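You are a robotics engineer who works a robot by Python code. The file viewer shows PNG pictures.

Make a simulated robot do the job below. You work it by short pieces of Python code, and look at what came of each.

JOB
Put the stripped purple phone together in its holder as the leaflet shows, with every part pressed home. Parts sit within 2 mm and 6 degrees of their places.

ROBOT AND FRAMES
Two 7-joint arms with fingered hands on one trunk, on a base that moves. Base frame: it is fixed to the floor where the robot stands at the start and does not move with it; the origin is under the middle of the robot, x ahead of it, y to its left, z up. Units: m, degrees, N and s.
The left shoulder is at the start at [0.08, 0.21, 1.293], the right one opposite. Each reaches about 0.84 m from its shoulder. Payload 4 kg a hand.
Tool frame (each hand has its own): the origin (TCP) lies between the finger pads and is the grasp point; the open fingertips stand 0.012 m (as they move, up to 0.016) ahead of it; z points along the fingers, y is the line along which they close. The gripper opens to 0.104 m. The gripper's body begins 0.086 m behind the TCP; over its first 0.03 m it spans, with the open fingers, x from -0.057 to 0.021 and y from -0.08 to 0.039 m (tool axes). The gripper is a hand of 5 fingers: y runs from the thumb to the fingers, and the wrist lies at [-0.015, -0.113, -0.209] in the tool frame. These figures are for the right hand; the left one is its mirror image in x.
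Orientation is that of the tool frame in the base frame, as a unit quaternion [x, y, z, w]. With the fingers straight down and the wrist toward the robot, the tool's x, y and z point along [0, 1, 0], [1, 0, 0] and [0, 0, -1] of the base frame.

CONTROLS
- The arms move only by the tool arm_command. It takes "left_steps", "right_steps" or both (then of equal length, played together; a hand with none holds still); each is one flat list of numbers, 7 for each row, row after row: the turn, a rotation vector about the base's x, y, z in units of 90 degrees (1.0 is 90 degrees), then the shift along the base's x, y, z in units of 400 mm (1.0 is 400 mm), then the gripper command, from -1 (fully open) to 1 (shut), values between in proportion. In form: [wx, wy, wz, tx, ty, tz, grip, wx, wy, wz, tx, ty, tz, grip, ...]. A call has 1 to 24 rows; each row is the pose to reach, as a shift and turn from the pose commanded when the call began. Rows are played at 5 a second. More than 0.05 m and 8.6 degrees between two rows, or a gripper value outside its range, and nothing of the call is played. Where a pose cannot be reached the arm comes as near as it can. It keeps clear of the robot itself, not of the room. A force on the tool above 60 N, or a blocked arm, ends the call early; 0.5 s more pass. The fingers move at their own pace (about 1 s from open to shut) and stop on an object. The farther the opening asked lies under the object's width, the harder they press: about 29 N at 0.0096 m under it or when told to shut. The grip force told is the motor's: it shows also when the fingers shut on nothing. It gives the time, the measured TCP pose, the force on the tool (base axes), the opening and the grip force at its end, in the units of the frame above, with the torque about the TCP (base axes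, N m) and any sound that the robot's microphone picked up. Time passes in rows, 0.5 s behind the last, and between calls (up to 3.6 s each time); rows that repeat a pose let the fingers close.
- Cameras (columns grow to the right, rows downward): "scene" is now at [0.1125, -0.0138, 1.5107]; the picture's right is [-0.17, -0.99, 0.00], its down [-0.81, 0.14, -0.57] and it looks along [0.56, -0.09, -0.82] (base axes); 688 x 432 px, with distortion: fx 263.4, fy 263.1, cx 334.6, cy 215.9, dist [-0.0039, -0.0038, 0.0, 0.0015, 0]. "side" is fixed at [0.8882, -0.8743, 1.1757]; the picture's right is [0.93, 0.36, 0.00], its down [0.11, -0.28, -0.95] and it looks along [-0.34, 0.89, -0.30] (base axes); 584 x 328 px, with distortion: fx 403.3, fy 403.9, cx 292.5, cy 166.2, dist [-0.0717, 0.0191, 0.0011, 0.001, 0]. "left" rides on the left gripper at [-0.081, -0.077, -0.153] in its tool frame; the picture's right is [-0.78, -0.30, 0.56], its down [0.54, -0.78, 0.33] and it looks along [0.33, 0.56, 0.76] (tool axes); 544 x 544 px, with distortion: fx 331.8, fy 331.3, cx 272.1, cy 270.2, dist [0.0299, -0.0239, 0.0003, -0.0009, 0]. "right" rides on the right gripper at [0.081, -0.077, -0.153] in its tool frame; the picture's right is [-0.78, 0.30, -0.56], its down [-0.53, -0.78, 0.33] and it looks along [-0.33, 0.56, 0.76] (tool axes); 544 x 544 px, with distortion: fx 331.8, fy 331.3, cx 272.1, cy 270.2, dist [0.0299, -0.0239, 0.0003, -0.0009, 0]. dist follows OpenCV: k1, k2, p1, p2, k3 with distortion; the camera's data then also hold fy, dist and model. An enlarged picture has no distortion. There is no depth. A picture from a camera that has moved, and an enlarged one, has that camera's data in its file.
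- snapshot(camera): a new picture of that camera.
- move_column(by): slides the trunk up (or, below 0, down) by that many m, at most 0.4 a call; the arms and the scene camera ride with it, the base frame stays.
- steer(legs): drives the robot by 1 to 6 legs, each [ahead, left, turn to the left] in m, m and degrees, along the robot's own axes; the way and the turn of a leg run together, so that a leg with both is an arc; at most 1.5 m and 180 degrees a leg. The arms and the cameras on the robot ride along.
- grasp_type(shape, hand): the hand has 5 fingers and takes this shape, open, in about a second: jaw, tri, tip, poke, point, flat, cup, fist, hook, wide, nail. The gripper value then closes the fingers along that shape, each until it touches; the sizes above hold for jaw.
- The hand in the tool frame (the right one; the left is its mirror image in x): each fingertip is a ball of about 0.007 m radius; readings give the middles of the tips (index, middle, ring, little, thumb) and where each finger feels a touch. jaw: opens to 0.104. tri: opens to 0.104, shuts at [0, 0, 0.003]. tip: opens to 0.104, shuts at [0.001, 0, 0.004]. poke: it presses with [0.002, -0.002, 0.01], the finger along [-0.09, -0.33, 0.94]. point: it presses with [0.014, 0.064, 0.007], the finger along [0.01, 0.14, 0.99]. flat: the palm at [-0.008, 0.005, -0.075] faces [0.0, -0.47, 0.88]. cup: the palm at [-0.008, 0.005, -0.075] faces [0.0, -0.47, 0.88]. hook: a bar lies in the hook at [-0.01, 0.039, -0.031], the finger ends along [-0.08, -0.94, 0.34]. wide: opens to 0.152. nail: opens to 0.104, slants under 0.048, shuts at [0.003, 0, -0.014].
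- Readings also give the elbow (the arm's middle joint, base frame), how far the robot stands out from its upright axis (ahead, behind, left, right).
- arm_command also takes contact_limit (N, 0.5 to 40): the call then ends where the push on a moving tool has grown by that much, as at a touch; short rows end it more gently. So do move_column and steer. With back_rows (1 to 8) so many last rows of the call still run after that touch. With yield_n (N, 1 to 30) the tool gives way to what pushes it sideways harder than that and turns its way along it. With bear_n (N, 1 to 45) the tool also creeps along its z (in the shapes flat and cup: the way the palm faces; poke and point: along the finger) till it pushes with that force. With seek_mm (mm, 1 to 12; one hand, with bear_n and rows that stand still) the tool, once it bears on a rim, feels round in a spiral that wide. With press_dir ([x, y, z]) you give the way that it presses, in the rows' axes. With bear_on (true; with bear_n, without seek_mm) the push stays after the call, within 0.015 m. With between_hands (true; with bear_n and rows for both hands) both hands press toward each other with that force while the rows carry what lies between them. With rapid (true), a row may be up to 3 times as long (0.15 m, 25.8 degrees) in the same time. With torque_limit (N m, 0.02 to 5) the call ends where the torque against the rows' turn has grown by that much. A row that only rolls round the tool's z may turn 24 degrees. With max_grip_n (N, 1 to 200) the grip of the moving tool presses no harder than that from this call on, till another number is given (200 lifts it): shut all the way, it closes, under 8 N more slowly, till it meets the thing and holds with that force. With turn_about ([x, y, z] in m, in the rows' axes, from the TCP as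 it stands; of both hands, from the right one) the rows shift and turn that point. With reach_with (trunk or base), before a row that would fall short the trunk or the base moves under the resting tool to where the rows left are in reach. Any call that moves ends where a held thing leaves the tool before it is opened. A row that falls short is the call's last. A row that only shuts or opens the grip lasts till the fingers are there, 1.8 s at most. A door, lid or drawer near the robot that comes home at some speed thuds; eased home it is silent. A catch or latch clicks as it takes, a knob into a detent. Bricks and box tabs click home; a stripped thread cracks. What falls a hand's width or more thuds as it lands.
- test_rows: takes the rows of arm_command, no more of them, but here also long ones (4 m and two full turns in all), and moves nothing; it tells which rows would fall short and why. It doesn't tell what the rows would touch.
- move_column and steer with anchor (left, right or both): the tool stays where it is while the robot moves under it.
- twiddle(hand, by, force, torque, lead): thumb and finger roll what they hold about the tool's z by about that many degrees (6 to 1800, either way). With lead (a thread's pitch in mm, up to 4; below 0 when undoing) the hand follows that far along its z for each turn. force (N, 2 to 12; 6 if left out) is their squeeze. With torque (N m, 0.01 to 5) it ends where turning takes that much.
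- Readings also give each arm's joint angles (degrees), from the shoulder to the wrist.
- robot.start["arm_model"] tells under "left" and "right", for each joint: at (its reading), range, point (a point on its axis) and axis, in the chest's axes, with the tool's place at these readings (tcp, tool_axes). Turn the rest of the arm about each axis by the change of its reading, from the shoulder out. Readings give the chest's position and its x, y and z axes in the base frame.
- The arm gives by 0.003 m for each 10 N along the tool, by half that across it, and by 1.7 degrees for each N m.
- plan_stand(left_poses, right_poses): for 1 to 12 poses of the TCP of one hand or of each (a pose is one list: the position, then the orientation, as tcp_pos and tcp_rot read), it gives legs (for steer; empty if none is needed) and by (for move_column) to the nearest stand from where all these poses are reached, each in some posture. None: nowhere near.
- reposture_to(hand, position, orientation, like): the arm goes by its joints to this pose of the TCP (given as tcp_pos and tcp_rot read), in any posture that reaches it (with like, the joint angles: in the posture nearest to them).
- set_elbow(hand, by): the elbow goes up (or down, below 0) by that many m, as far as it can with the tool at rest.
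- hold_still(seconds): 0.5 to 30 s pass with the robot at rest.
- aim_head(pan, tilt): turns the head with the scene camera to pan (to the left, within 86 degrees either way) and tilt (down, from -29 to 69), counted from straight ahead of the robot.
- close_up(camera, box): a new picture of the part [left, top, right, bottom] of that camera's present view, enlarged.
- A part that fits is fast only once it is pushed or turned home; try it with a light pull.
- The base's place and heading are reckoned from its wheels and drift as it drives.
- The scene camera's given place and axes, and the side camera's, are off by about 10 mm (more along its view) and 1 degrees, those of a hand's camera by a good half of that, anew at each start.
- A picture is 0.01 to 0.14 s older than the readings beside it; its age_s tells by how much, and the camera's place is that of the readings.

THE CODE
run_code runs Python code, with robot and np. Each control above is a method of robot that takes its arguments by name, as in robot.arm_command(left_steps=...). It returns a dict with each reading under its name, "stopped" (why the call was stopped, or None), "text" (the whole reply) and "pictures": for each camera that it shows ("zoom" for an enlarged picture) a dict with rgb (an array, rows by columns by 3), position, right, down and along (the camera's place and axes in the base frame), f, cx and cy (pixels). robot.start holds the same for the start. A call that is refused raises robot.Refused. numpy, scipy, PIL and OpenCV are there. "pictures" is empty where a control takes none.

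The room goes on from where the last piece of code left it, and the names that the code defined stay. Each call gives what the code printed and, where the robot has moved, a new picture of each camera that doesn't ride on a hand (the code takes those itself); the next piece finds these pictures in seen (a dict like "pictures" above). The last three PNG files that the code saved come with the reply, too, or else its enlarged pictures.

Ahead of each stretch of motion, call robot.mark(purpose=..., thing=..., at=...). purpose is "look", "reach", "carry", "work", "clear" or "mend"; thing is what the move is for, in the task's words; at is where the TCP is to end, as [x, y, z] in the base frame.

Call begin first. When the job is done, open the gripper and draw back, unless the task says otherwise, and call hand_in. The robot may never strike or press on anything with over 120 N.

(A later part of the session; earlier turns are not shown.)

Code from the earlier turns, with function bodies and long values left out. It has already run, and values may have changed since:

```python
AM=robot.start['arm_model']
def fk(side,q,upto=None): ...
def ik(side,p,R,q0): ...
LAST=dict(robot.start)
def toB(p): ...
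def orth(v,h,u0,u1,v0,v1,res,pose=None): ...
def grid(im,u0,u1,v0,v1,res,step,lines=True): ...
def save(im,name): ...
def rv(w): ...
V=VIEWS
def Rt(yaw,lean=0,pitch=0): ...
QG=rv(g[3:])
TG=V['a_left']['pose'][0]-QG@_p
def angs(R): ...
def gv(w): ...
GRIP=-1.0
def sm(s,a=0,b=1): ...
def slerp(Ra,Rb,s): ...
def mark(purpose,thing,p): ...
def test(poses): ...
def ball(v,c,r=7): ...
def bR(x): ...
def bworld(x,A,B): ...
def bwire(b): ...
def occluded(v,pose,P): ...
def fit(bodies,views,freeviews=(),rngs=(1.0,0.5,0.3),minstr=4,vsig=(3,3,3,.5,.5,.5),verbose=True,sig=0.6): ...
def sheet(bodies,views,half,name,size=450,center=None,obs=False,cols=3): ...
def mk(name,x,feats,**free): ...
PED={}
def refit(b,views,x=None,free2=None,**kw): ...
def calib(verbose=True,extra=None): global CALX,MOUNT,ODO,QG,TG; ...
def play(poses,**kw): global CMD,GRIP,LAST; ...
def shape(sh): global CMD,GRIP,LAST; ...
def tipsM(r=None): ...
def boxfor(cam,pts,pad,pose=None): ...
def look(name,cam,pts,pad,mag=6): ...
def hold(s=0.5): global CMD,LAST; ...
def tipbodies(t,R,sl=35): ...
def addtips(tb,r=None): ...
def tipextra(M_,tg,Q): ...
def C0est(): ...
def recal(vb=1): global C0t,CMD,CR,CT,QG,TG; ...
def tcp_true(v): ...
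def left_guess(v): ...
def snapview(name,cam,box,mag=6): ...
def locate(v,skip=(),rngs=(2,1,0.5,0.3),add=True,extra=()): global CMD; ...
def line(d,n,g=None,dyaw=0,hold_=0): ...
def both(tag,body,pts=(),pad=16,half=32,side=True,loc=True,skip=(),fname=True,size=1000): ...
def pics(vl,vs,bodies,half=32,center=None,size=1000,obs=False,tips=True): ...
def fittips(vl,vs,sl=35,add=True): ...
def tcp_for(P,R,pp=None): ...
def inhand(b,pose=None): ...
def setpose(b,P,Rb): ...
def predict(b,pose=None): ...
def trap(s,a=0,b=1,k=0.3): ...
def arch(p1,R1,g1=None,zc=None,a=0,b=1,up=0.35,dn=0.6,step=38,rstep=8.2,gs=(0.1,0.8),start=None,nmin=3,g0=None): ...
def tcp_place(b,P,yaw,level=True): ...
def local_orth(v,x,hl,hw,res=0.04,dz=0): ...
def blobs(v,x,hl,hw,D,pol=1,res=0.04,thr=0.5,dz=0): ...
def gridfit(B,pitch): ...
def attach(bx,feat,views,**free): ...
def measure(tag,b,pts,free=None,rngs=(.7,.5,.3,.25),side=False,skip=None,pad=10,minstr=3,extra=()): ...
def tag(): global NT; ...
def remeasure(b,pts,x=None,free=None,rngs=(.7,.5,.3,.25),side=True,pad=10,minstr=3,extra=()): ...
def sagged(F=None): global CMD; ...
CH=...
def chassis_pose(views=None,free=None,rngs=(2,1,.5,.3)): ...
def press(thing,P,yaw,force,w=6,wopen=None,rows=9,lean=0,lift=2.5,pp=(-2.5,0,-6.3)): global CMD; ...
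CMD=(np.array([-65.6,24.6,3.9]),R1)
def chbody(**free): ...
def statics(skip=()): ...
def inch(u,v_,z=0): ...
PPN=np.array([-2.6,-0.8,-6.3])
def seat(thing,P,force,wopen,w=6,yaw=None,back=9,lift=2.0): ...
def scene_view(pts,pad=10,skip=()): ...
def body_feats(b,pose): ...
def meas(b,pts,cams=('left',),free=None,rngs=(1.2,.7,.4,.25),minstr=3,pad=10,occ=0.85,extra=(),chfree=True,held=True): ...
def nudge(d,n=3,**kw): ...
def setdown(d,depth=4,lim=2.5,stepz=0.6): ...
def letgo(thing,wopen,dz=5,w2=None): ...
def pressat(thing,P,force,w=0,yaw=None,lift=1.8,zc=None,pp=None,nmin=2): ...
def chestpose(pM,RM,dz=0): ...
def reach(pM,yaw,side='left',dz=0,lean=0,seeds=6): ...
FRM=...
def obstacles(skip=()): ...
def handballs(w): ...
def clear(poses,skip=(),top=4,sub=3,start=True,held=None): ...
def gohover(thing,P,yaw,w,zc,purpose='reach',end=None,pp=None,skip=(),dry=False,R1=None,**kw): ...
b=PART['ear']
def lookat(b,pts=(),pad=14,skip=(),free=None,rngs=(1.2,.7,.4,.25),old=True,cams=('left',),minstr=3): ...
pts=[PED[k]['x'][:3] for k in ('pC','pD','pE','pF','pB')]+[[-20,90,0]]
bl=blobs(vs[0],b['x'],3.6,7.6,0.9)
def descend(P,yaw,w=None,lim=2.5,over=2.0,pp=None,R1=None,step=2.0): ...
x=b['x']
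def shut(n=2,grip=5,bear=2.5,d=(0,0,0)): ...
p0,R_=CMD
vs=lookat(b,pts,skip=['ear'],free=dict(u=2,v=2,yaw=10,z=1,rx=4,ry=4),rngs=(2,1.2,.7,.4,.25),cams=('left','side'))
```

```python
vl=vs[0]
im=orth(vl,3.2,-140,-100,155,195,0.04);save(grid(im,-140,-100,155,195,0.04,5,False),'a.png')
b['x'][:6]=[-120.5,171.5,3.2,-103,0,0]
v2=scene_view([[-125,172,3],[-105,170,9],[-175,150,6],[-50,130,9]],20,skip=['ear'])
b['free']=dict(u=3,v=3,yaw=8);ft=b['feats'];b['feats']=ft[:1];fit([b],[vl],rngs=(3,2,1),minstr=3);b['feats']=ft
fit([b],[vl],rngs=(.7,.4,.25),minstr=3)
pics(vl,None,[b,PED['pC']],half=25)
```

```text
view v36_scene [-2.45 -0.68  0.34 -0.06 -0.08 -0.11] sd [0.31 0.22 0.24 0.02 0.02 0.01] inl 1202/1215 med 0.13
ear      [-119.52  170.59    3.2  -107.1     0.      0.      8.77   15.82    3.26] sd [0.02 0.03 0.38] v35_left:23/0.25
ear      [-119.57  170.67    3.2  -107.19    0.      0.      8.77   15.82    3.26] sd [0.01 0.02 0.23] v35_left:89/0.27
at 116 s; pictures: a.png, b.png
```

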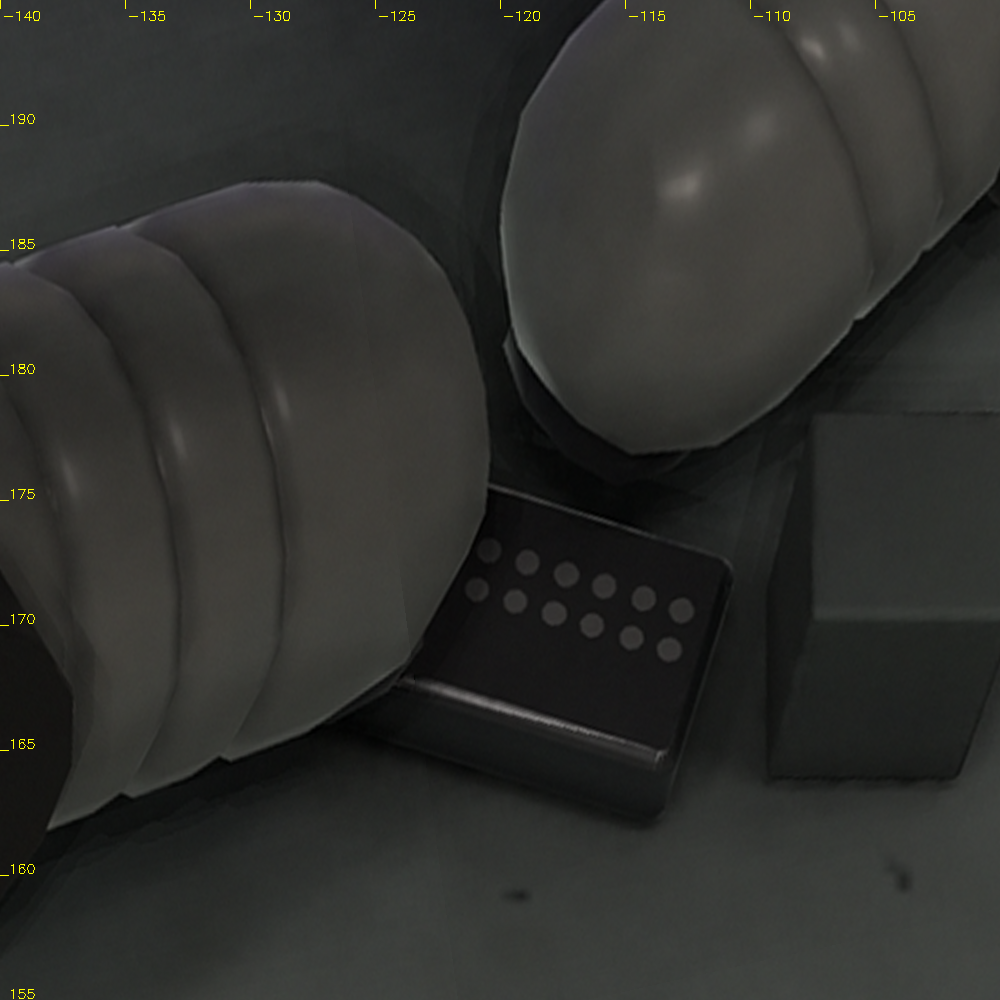

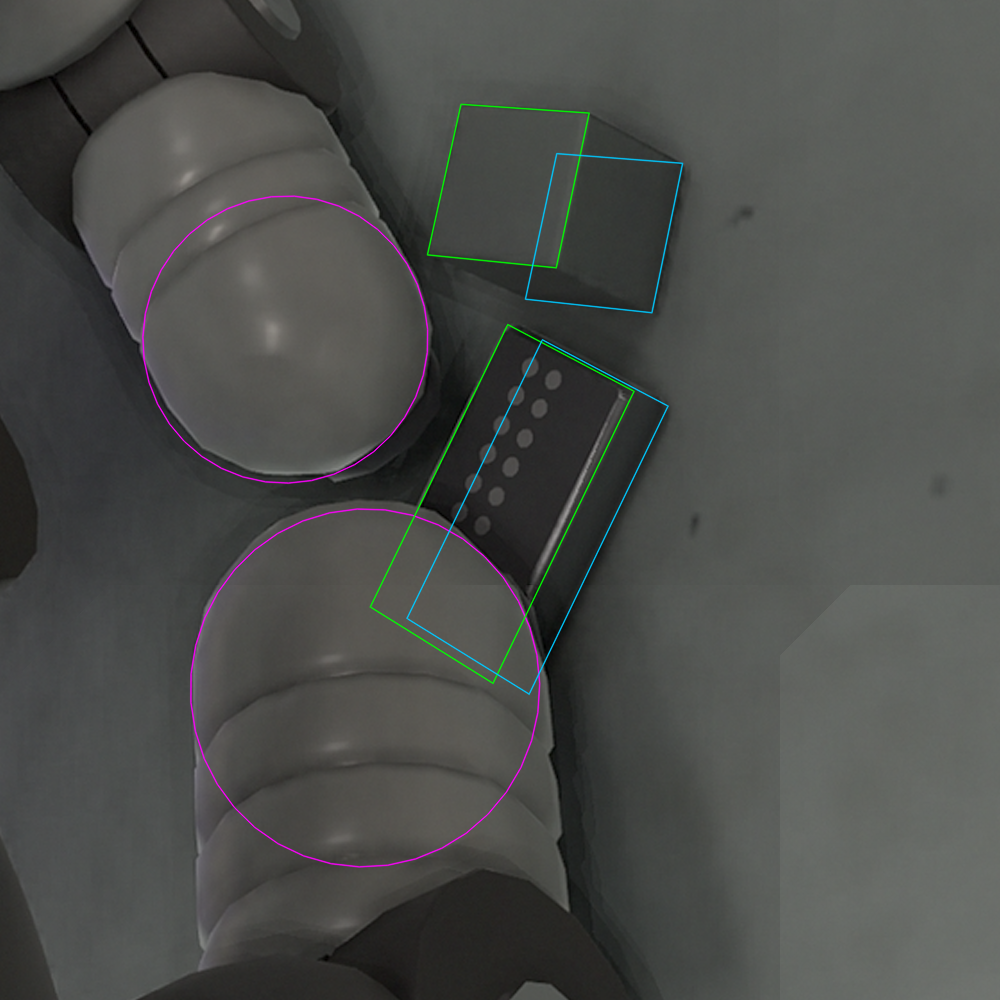

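```python
x=b['x']
# frame's near rail from the hand camera
pfr=[[-150,211,10],[-90,211,10]]
v3=look('tmpf','left',pfr,15);v3['pose']=vl['pose']
for yw in (-12,-17,-22,-27):
  for off in (0,1.5):
    R1=Rt(yw);print(yw,off,end='');clear([(tcp_for([x[0],x[1],-0.3],R1,PPN+[0,off,0]),R1,gv(15))],skip=['ear'],start=False)
R1=Rt(-17);pt=tcp_for([x[0],x[1],6],R1,PPN);ps=arch(pt,R1,gv(15),nmin=5);clear(ps)
R2=Rt(90);p2=tcp_for(inch(72.75,-19.96,26),R2,PPN);ps2=arch(p2,R2,1.0,zc=40,start=(pt,R1),a=.1,b=.9);print(len(ps2));test(ps+ps2)
print(LAST['left_joint angles']);print(reach([72.75,-20,17],90))
im=orth(V['p_scene'],13,-200,-20,195,300,0.12);save(grid(im,-200,-20,195,300,0.12,10,False),'a.png')
print(FRM)
```

```text
-12 0  clear: frameN -0.7(idx2@0.0), pC 6.2(idx@0.0), pD 10.0(thumb@0.0), cabO 27.6(thumb@0.0)  n=1
-12 1.5  clear: frameN 0.5(idx2@0.0), pC 5.2(idx@0.0), pD 10.0(thumb@0.0), cabO 26.3(thumb@0.0)  n=1
-17 0  clear: frameN -0.1(idx2@0.0), pC 5.2(idx@0.0), pD 12.8(thumb@0.0), cabO 29.2(thumb@0.0)  n=1
-17 1.5  clear: frameN 0.9(idx2@0.0), pC 4.3(idx@0.0), pD 12.7(thumb@0.0), cabO 28.0(thumb@0.0)  n=1
-22 0  clear: frameN 0.7(idx2@0.0), pC 4.3(idx@0.0), pD 15.3(thumb@0.0), barR 30.1(idx2@0.0)  n=1
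-22 1.5  clear: frameN 1.5(idx2@0.0), pC 3.3(idx@0.0), pD 15.3(thumb@0.0), pB 30.1(thumb@0.0)  n=1
-27 0  clear: frameN 1.4(idx2@0.0), pC 3.3(idx@0.0), pD 17.7(thumb@0.0), barR 27.2(idx2@0.0)  n=1
-27 1.5  clear: frameN 2.3(idx2@0.0), pC 2.4(idx@0.0), pD 17.7(thumb@0.0), pB 27.2(thumb@0.0)  n=1
  clear: pC 1.6(idx@1.7), ear 3.4(thumb@0.7), frameN 4.3(idx2@7.0), pD 13.7(thumb@7.0)  n=7
24
Traceback (most recent call last):
  File "code88", line 9, in <module>
    R2=Rt(90);p2=tcp_for(inch(72.75,-19.96,26),R2,PPN);ps2=arch(p2,R2,1.0,zc=40,start=(pt,R1),a=.1,b=.9);print(len(ps2));test(ps+ps2)
                                                                                                                         ~~~~^^^^^^^^
  File "code22", line 51, in test
    def test(poses): print(robot.test_rows(left_steps=rows_of(poses,CMD))['text'])
                           ~~~~~~~~~~~~~~~^^^^^^^^^^^^^^^^^^^^^^^^^^^^^^^
Refused: steps must be a list of 7 to 168 entries
at 116 s; pictures: 679_zoom.png, 680_zoom.png
```

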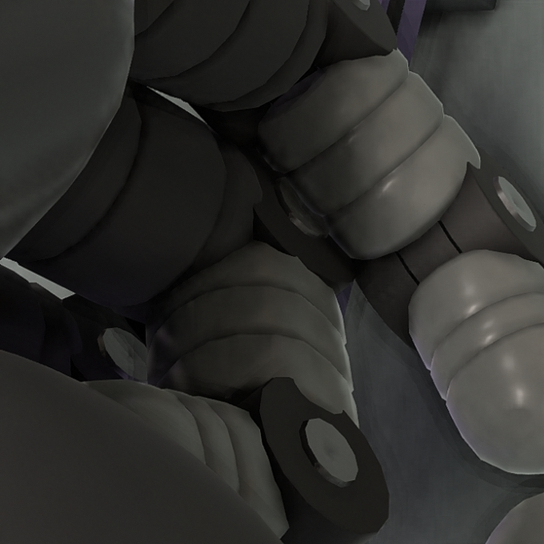

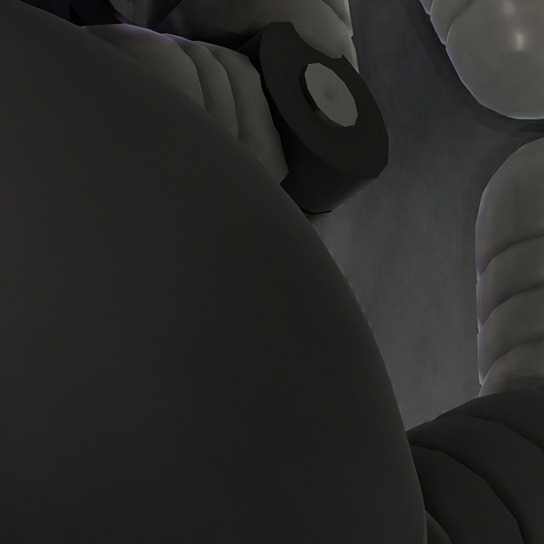

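```python
R1=Rt(-19);pt=tcp_for([x[0],x[1],6],R1,PPN)
R2=Rt(90);p2=tcp_for(inch(72.75,-19.96,26),R2,PPN);ps2=arch(p2,R2,1.0,zc=40,start=(pt,R1),a=0,b=1);print(len(ps2));test([(pt,R1,1.0)]+ps2+[(p2-[0,0,6],Rt(94),1.0)])
print(LAST['left_joint angles'],LAST['left_elbow'],LAST['right_elbow'],LAST['right_tcp_pos']);print(reach([72.75,-20,17],90));print(AM['left']['range'])
q=np.array(LAST['left_joint angles'],float)
for p_,R_,g_ in ps2[::3]+ps2[-1:]:
    pc,Rc=chestpose(p_,R_);q,e,mg=ik('left',pc,Rc,q);el=np.array(LAST['chest position'])+np.array(LAST['chest axes']).T@fk('left',q)[2][3]
    wr=np.array(LAST['chest position'])+np.array(LAST['chest axes']).T@fk('left',q)[2][5]
    print(np.round(q),round(e,2),round(mg),'elbow',np.round(QG@toB(el)+TG),'wrist',np.round(QG@toB(wr)+TG))
print('right tcp',np.round(QG@toB(LAST['right_tcp_pos'])+TG),'right elbow',np.round(QG@toB(LAST['right_elbow'])+TG),'left elbow',np.round(QG@toB(LAST['left_elbow'])+TG))
```

```text
19
every row is in reach
left fingertips at the last pose, as now bent (base frame): [[0.606, -0.229, 0.829], [0.602, -0.245, 0.87], [0.591, -0.258, 0.877], [0.582, -0.266, 0.883], [0.616, -0.244, 0.831]]
[13.7, 26.3, 4.5, 59.1, 34.6, -75.0, -77.4] [0.372, -0.1447, 1.0167] [0.6398, -0.545, 1.0211] [0.8535, -0.4352, 1.0823]
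(array([ 86., -42., -97.,  70., -76., -95., 114.]), np.float64(0.0), 20)
[[-107.0, 107.0], [-66.0, 124.0], [-147.0, 147.0], [2.0, 147.0], [-164.0, 164.0], [-115.0, 115.0], [-172.0, 172.0]]
[ 14.  14.  -4.  75.  20. -57. -33.] 0.0 58 elbow [-124. -229.  195.] wrist [-170.   68.  211.]
[ 19.   9. -18.  86.   9. -58. -10.] 0.0 57 elbow [-125. -256.  191.] wrist [-131.   41.  235.]
[  3.   2. -16.  95. -18. -65.  32.] 0.0 50 elbow [-116. -288.  190.] wrist [-47.  -2. 249.]
[-19.   4. -13.  94. -34. -85.  71.] 0.0 30 elbow [-115. -278.  190.] wrist [ 43. -29. 249.]
[ -58.   12.   18.   85.  -40. -104.   98.] 0.0 11 elbow [ -72. -263.  193.] wrist [121. -39. 247.]
[ -81.   23.   46.   75.  -49. -109.  115.] 0.0 6 elbow [  -7. -279.  209.] wrist [171. -38. 236.]
[ -89.   31.   63.   71.  -59. -106.  118.] 0.01 9 elbow [  34. -297.  229.] wrist [185. -37. 229.]
[ -93.   37.   75.   71.  -69. -100.  115.] 0.01 14 elbow [  62. -311.  247.] wrist [185. -37. 229.]
right tcp [374.  73. 281.] right elbow [ 346. -166.  220.] left elbow [-136. -166.  215.]
at 116 s; pictures: scene, side
```

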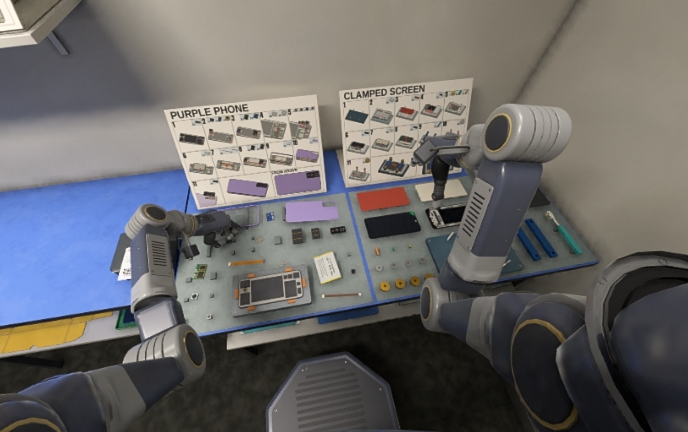

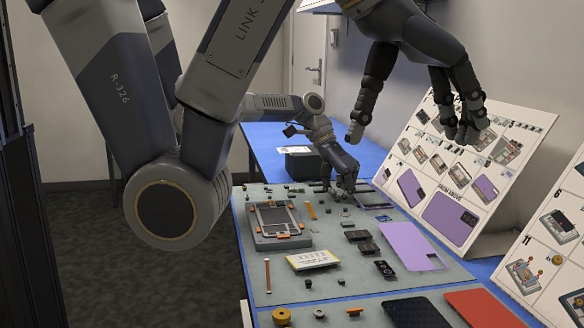

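```python
x=b['x'];PPE=PPN+[0,0.3,0]
gohover('earpiece',[x[0],x[1],5.5],-18.5,15,None,purpose='mend',end=[x[0],x[1],-0.3],pp=PPE,a=0,b=1,nmin=6,gs=(.3,.9))
pts=[PED[k]['x'][:3] for k in ('pC','pD','pB')]+[[-100,95,0]]
vs=lookat(b,pts,cams=('left','side'),free=dict(u=.3,v=.3,yaw=1));pics(vs[0],vs[1],[b,PED['pC']],half=40)
```

```text
clear: pC 1.7(idx@0.7), ear 3.3(thumb@0.0), frameN 4.4(idx2@5.0), pD 14.3(thumb@5.0), pB 23.1(thumb@0.0)  n=6
t=118.2 stop: None | tcp [-123.65  172.57   -1.11] ang [-18.65  -0.11   0.12] F [-0.4 -0.6 -0.6] w 14.2 gf 0.0 idx [ -2.1  14.7 -12.7] th [ -1.7 -14.5 -14.7]
   > left joints allow a turn about the tool's z of: [100.0, -150.0]
    err [-1.77  0.6  -0.31] [ 0.08 -0.14 -0.15]
view v37_left [ 0.34  0.02  1.07 -0.15 -0.01 -0.08] sd [0.15 0.14 0.18 0.05 0.06 0.03] inl 173/221 med 0.35
   true tcp [-122.14  171.94   -1.18] [-18.68  -0.21  -0.08]  read-true [-1.51  0.63  0.07] [0.03 0.09 0.2 ]
ear      [-119.61  170.68    3.2  -107.6     0.      0.      8.77   15.82    3.26] sd [0.01 0.01 0.11] v37_left:115/0.16 v37_side:70/0.43
at 118 s; pictures: scene, side, a.png, b.png
```

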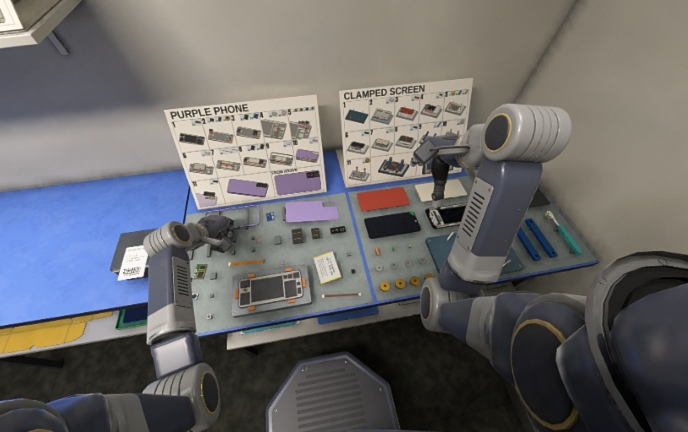

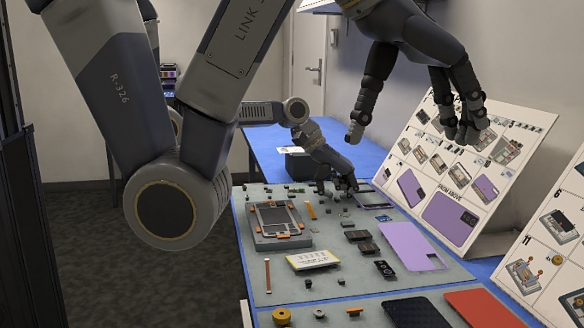

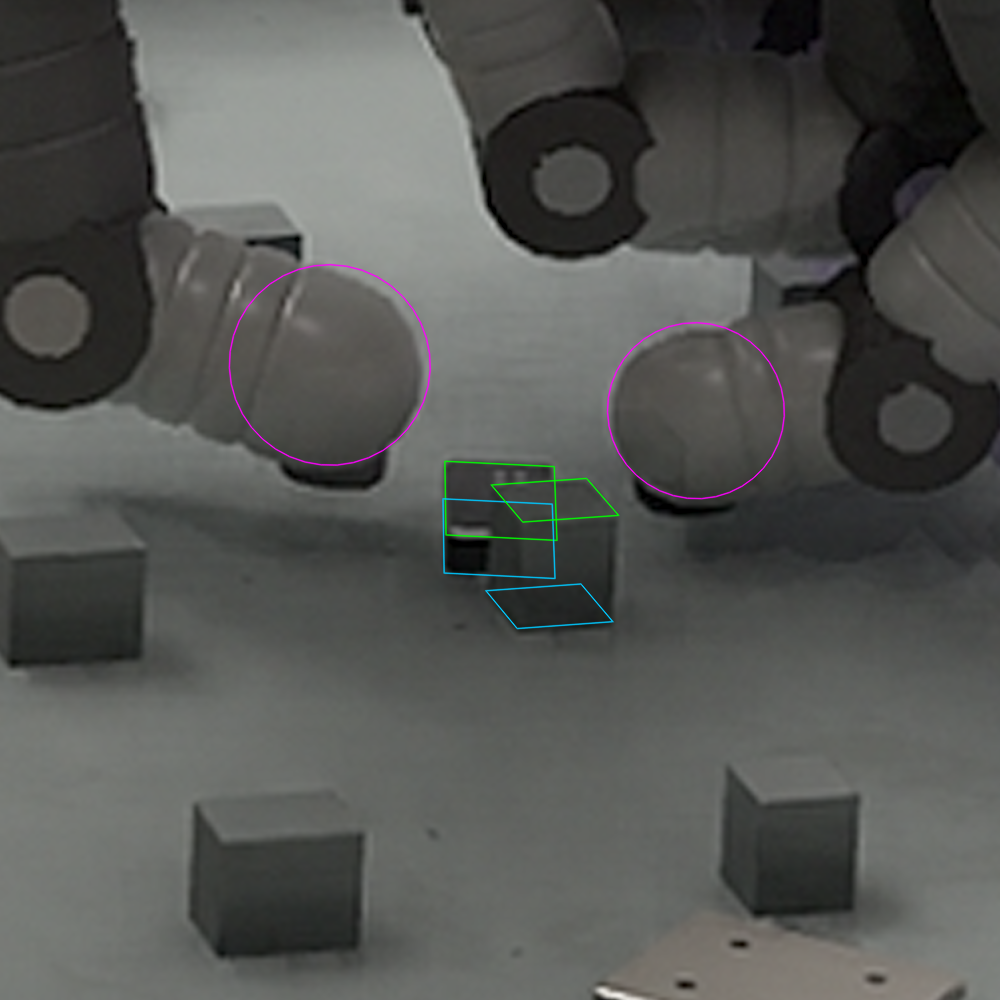

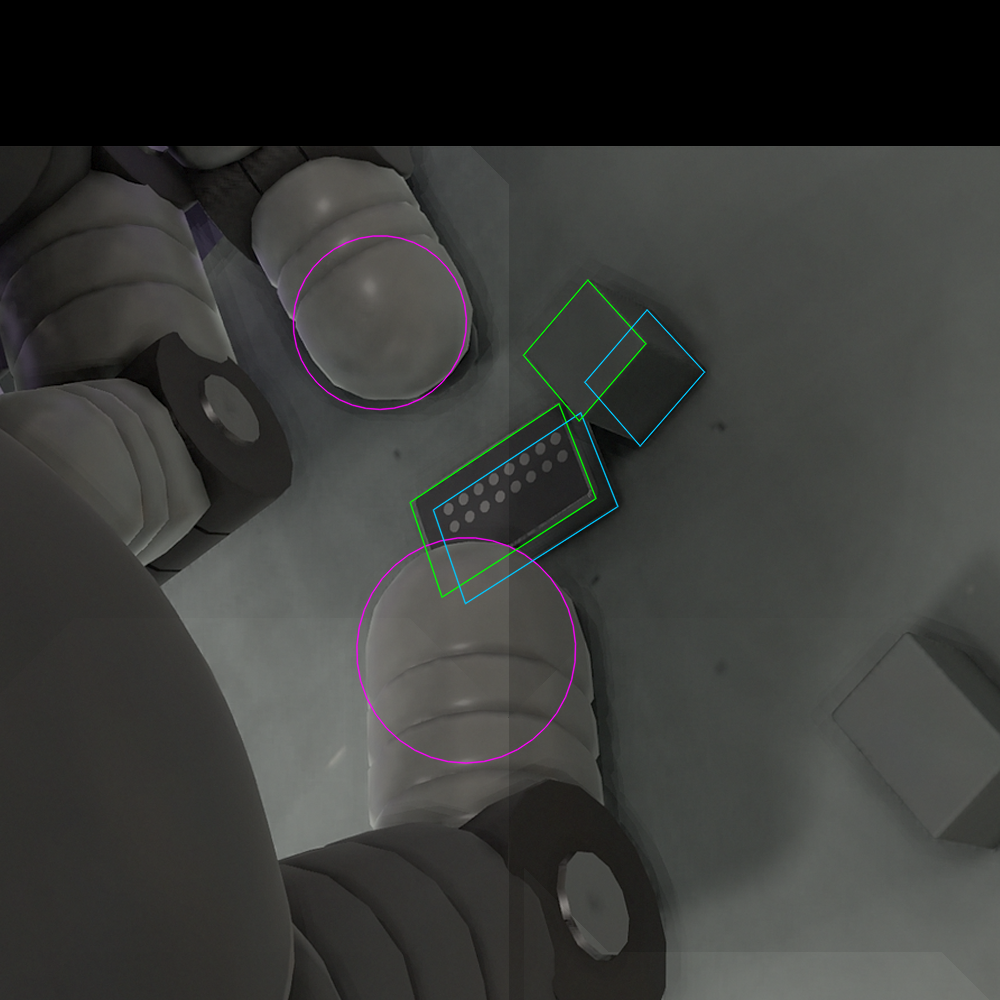

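```python
x=b['x'];descend([x[0],x[1],-0.3],-18,pp=PPN+[0,0.2,0],over=1.6)
shut()
vs=lookat(b,pts,cams=('left','side'),free=dict(u=2,v=2,yaw=5),rngs=(2,1.2,.7,.4,.25),skip=['ear']);inhand(b);pics(vs[0],vs[1],[b],half=25)
```

```text
cmd [ 0.24  0.11 -5.42]
t=119.8 stop: stopped in row 4 (left hand): the force on the tool changed by as much as was asked; the commanded pose now lies on the row's line, as far along as the tool got | tcp [-120.51  172.04   -5.7 ] ang [-18.08  -0.25  -0.06] F [-0.5 -0.2  0. ] w 14.7 gf 0.1 idx [ -2.5  14.8 -13.7] th [ -1.7 -14.5 -14.7]
   > left_touch: [[-0.0073, 0.0103, -0.007], -, -, -, -]
   > left joints allow a turn about the tool's z of: [90.0, -150.0]
   > stopped in row 4 (left hand): the force on the tool changed by as much as was asked; the commanded pose now lies on the row's line, as far along as the tool got
    err [ 1.39 -0.01  2.5 ] [-0.14 -0.22 -0.08]
t=121.6 stop: None | tcp [-121.56  173.71   -7.4 ] ang [-18.24  -0.11   0.12] F [-0.8  0.3  3.5] w 4.4 gf 4.7 idx [ -3.9   8.2 -14.5] th [ -2.  -12.2 -15.8]
   > left_mean force: [0.17, 0.03, 3.48]
   > left_touch: [[-0.0005, 0.0046, -0.0074], -, -, -, [-0.0004, -0.0081, -0.0102]]
   > left joints allow a turn about the tool's z of: [90.0, -150.0]
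    err [-1.05  1.67 -1.7 ] [ 0.22  0.07 -0.16]
view v38_left [-0.23  0.91  0.07 -0.19  0.14  0.08] sd [0.17 0.23 0.33 0.11 0.09 0.05] inl 72/88 med 0.32
   true tcp [-121.54  173.15   -6.55] [-18.02  -0.07  -0.13]  read-true [-0.03  0.56 -0.85] [-0.22 -0.04  0.25]
ear      [-119.7   170.01    3.2  -108.85    0.      0.      8.77   15.82    3.26] sd [0.01 0.01 0.15] v38_left:60/0.20 v38_side:51/0.38
   in hand [-2.73 -2.43 -9.74]
at 122 s; pictures: scene, side, a.png, b.png
```

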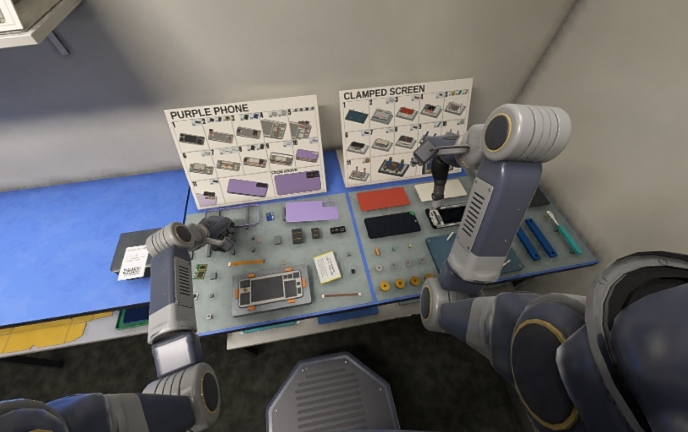

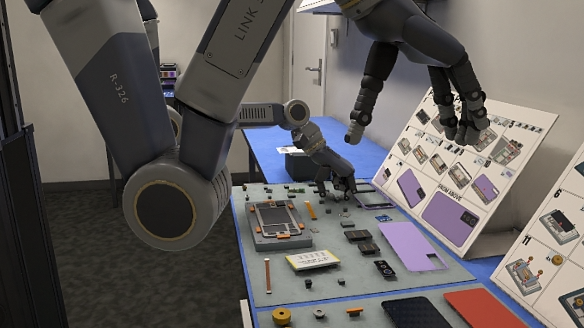

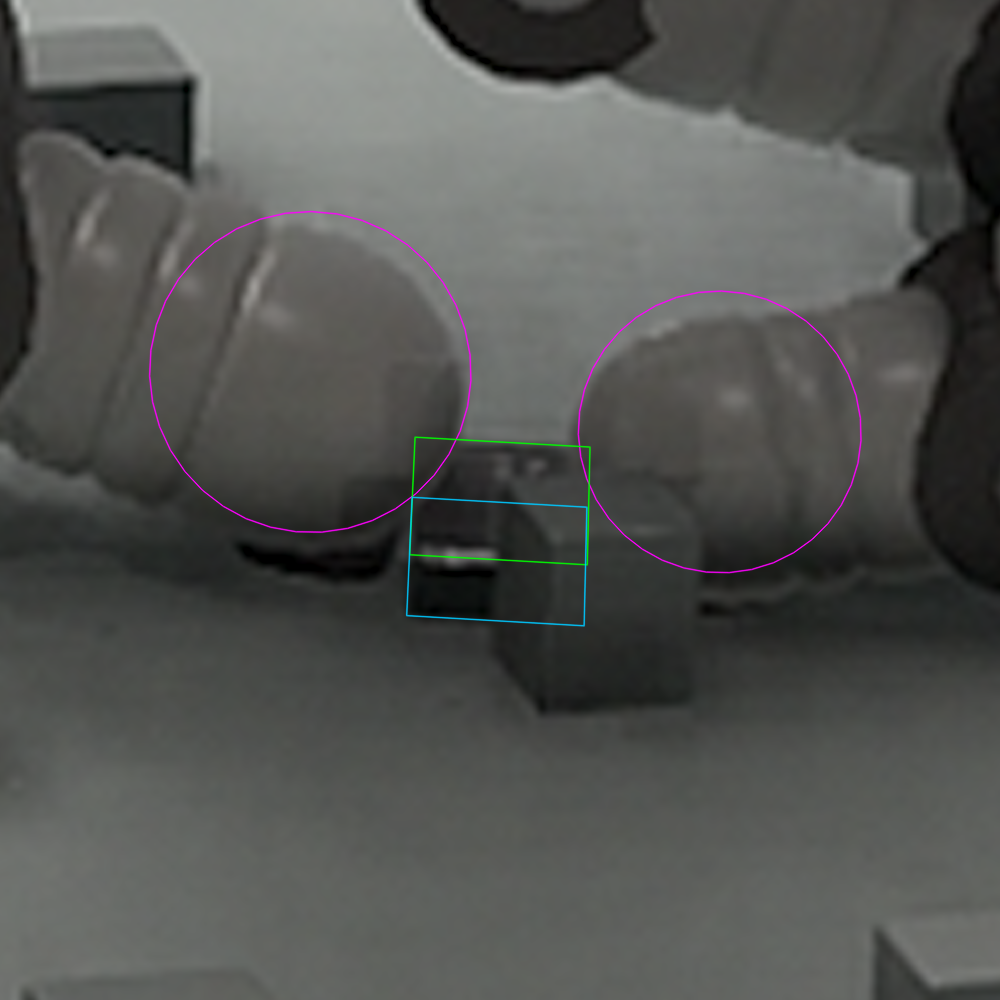

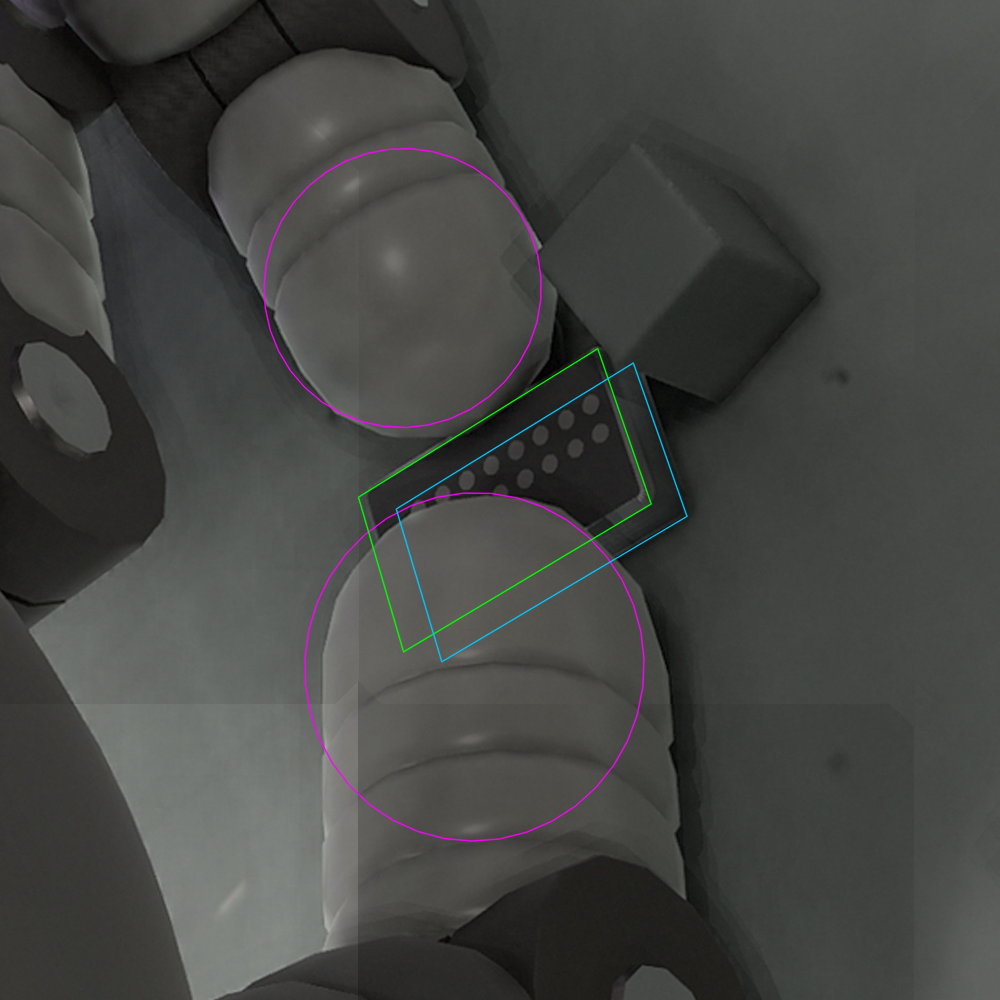

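```python
def lift(h=14,slow=(0.8,1.6,2.4,3.4,5),d=(0,0),**kw):
    sagged();p0,R_=CMD;zs_=list(slow)
    while zs_[-1]<h: zs_.append(min(h,zs_[-1]+min(8,1.8*(zs_[-1]-(zs_[-2] if len(zs_)>1 else 0)))))
    return play([(p0+[d[0]*z_/h,d[1]*z_/h,z_],R_,1.0) for z_ in zs_],**kw)
mark('carry','earpiece',tcp_for(inch(72.75,-19.96,22.5),Rt(90),PPN))
lift(14)
b['hold']=(b['hold'][0]+[0,0,1.5],b['hold'][1]);predict(b)
vs=lookat(b,pts,skip=['ear'],free=dict(u=2,v=2,yaw=10,z=1,rx=4,ry=4),rngs=(2,1.2,.7,.4,.25),cams=('left','side'));inhand(b);pics(vs[0],vs[1],[b],half=25)
```

```text
t=123.5 stop: None | tcp [-121.96  173.12    5.  ] ang [-18.17  -0.18   0.03] F [-0.5 -0.   0.1] w 3.2 gf 5.0 idx [ -4.2   8.3 -13.3] th [ -2.9 -12.  -14.3]
   > left_touch: [[-0.0004, 0.0017, -0.0084], -, -, -, [0.0, -0.0075, -0.0073]]
   > left joints allow a turn about the tool's z of: [100.0, -150.0]
    err [-0.54  0.01 -1.4 ] [ 0.11 -0.15 -0.15]
view v39_left [ 0.93 -0.07 -0.33 -0.02  0.06  0.06] sd [0.16 0.22 0.17 0.08 0.06 0.05] inl 86/96 med 0.28
   true tcp [-121.57  173.05    5.7 ] [-18.07  -0.06  -0.01]  read-true [-0.39  0.07 -0.7 ] [-0.11 -0.12  0.04]
ear      [-120.59  170.27   13.75 -110.51   -2.13   10.18    8.77   15.82    3.26] sd [0.03 0.05 0.28 0.07 0.48 0.85] v39_left:55/0.34 v39_side:54/0.45
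   in hand [-1.8  -2.35 -8.05]
at 124 s; pictures: scene, side, a.png, b.png
```

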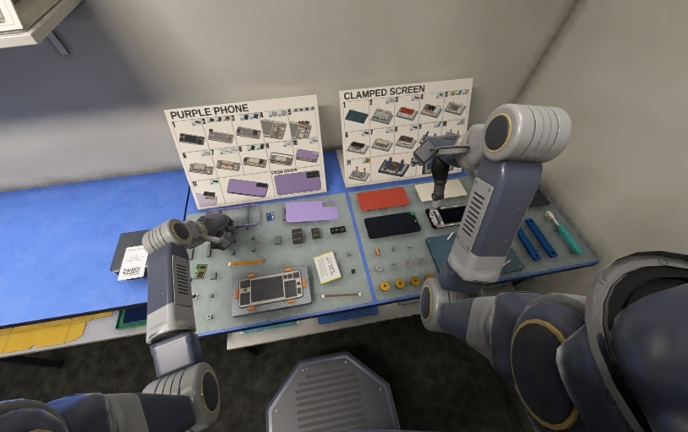

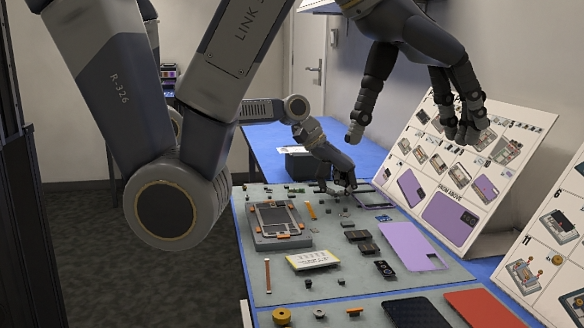

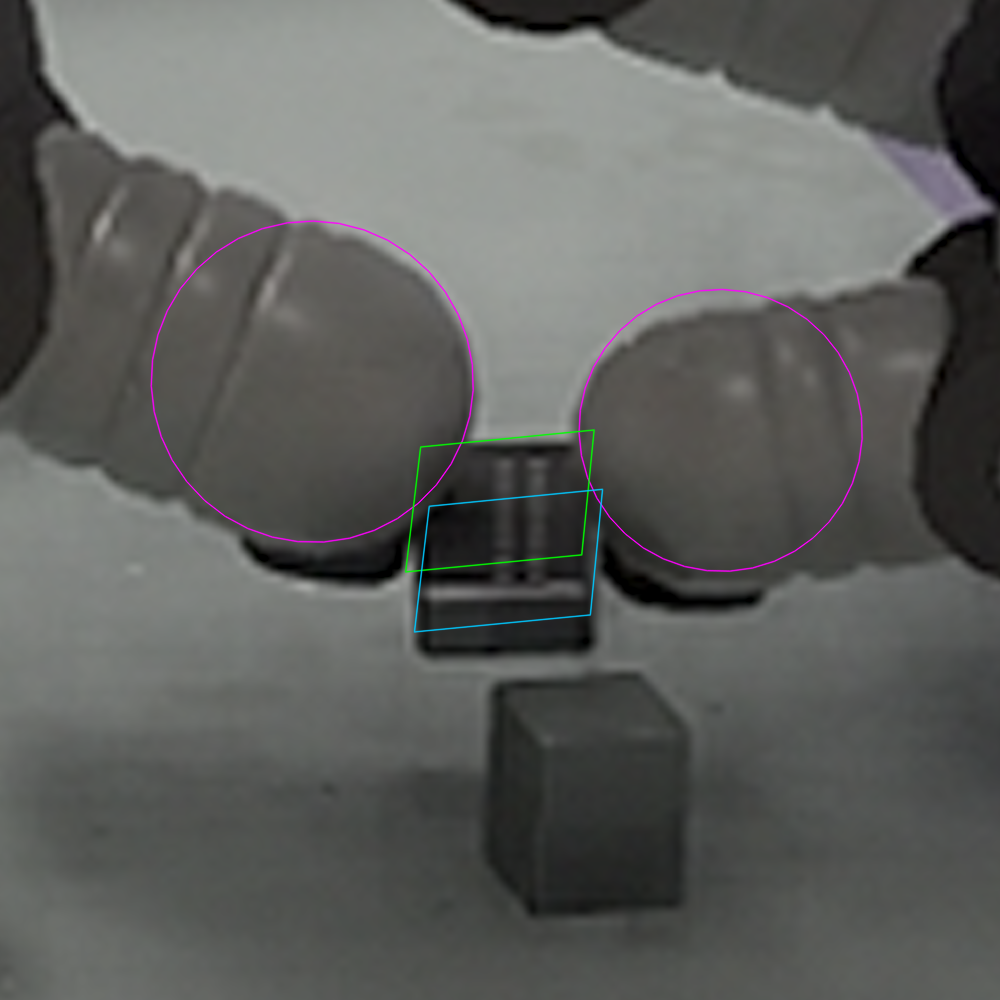

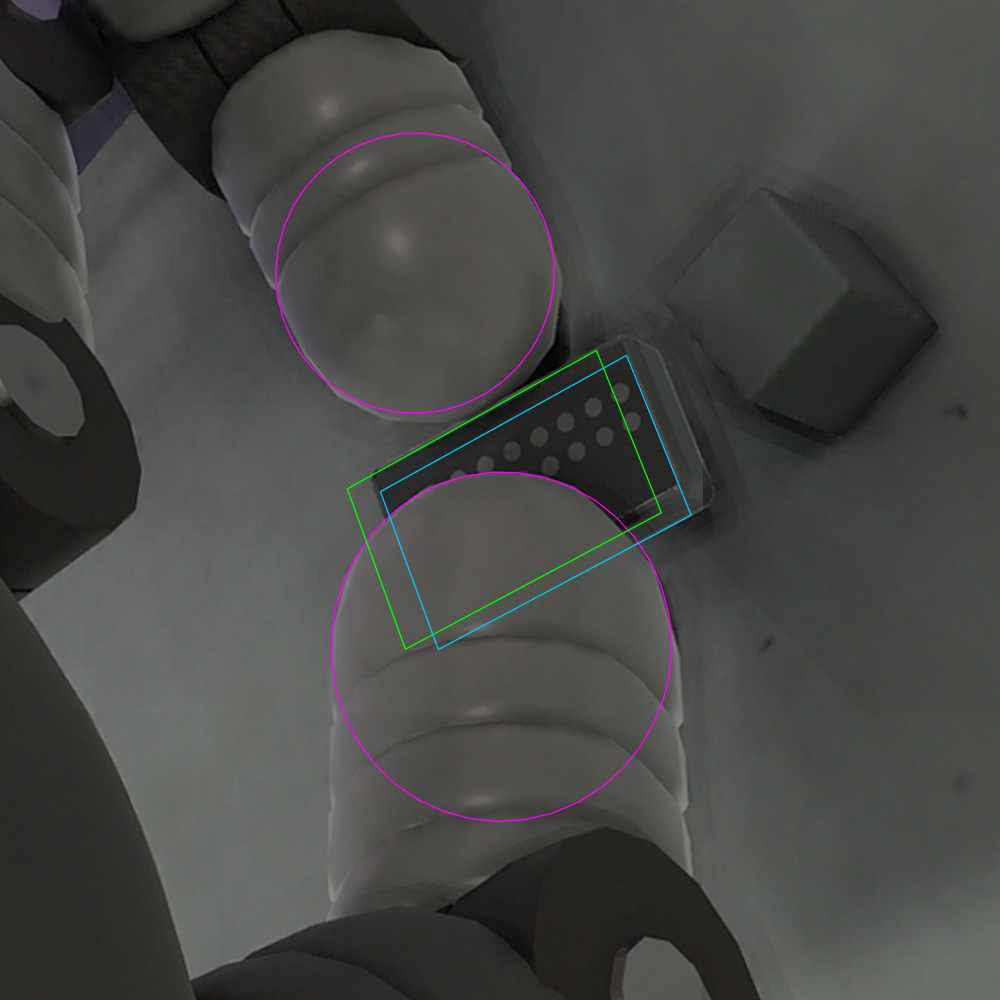

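```python
ft=b['feats'];b['x'][:6]=[-119.3,169.9,13.2,-109.5,-5,0];b['feats']=ft[:1];b['free']=dict(u=2,v=2,yaw=5,z=1,rx=6,ry=3)
fit([b],vs,rngs=(1,.7,.4,.3),minstr=3);b['feats']=ft;fit([b],vs,rngs=(.4,.3,.25),minstr=3);inhand(b);pics(vs[0],vs[1],[b],half=18)
```

```text
ear      [-119.09  170.13   13.39 -107.54   -8.33    2.29    8.77   15.82    3.26] sd [0.04 0.06 0.33 0.07 0.57 1.28] v39_left:25/0.21 v39_side:40/0.33
ear      [-119.15  169.73   13.69 -109.05   -5.32    9.84    8.77   15.82    3.26] sd [0.03 0.04 0.25 0.07 0.44 0.78] v39_left:72/0.33 v39_side:61/0.32
   in hand [-3.34 -2.41 -7.99]
at 124 s; pictures: a.png, b.png
```

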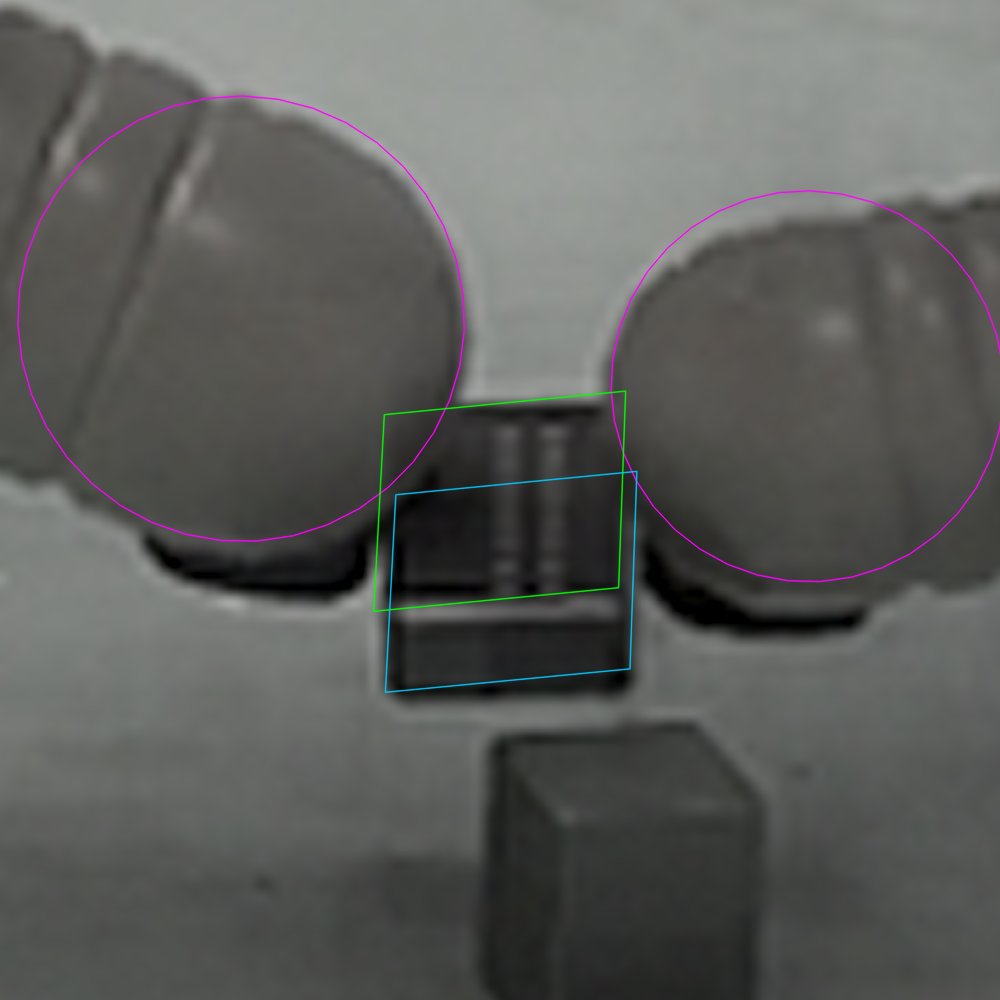

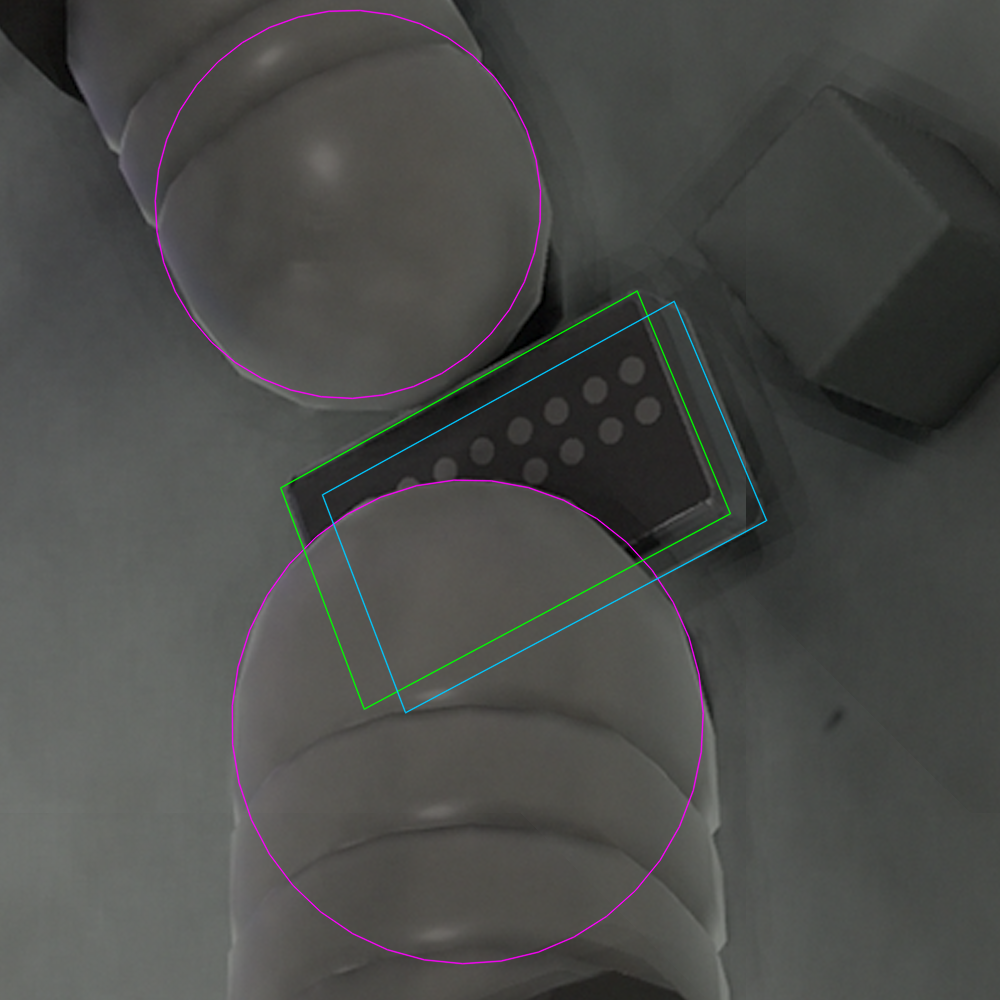

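```python
_bf5=body_feats
def body_feats(b,pose):
    if np.linalg.norm(pose[0]-b['x'][:3])>400: b=dict(b,feats=[f for f in b['feats'] if f[0] not in('dots','sdots') and not f[1].get('near')])
    return _bf5(b,pose)
b['x'][:6]=[-119.09,170.13,13.39,-107.54,-8.33,2.29];b['free']=dict(u=2,v=2,yaw=5,z=1,rx=6,ry=1.5);fit([b],vs,rngs=(.5,.4,.3,.25),minstr=3);inhand(b)
def placepose(b,P,yaw,lev=1.0,levp=0.0):
    """hand pose that puts the part's top centre at P with this yaw; lev/levp: share of its tilt that the hand takes out"""
    a=angs(rv([0,0,yaw])@b['hold'][1].T);R_=Rt(a[0],a[1]*lev,a[2]*levp)
    for i in range(2):
        ex=(R_@b['hold'][1])[:,0];R_=rv([0,0,(yaw-np.degrees(np.arctan2(ex[1],ex[0]))+180)%360-180])@R_
    return np.array(P,float)-R_@b['hold'][0],R_
def carry(b,thing,P,yaw,zc,dz,lev=1.0,levp=0.0,dry=False,skip=(),**kw):
    pt,R1=placepose(b,np.array(P,float)+[0,0,dz],yaw,lev,levp);k=dict(a=0.0,b=0.95,up=0.25,dn=0.7,nmin=8);k.update(kw)
    ps_=arch(pt,R1,None,zc=zc,**k);print('  to',np.round(pt,2),np.round(angs(R1),1));clear(ps_,skip=list(skip)+[b['name']],held=b,top=5)
    if dry: test(ps_);return ps_
    mark('carry',thing,pt-[0,0,dz]);return play(ps_)
b['wgrip']=4;b['gone']=True
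PE=inch(72.75,-19.96,23.8)
ps=carry(b,'earpiece',PE,CH['x'][3],36,4.5,lev=0.7,dry=True)
```

```text
ear      [-119.37  170.17   13.2  -108.46   -7.66    5.66    8.77   15.82    3.26] sd [0.03 0.05 0.27 0.07 0.49 0.79] v39_left:59/0.39 v39_side:39/0.23
   in hand [-2.99 -2.06 -7.5 ]
  to [ 70.35 -21.79  20.56] [90.9 -5.3  0. ]
  clear: pC 2.0(part@0.3), chassis 2.5(part@20.0), plate 6.4(part@20.0), s6 6.9(part@20.0), frameN 11.8(idx2@0.0)  n=20
every row is in reach
left fingertips at the last pose, as now bent (base frame): [[0.604, -0.228, 0.836], [0.596, -0.245, 0.879], [0.584, -0.258, 0.884], [0.574, -0.266, 0.889], [0.614, -0.245, 0.837]]
at 124 s; pictures: scene, side
```

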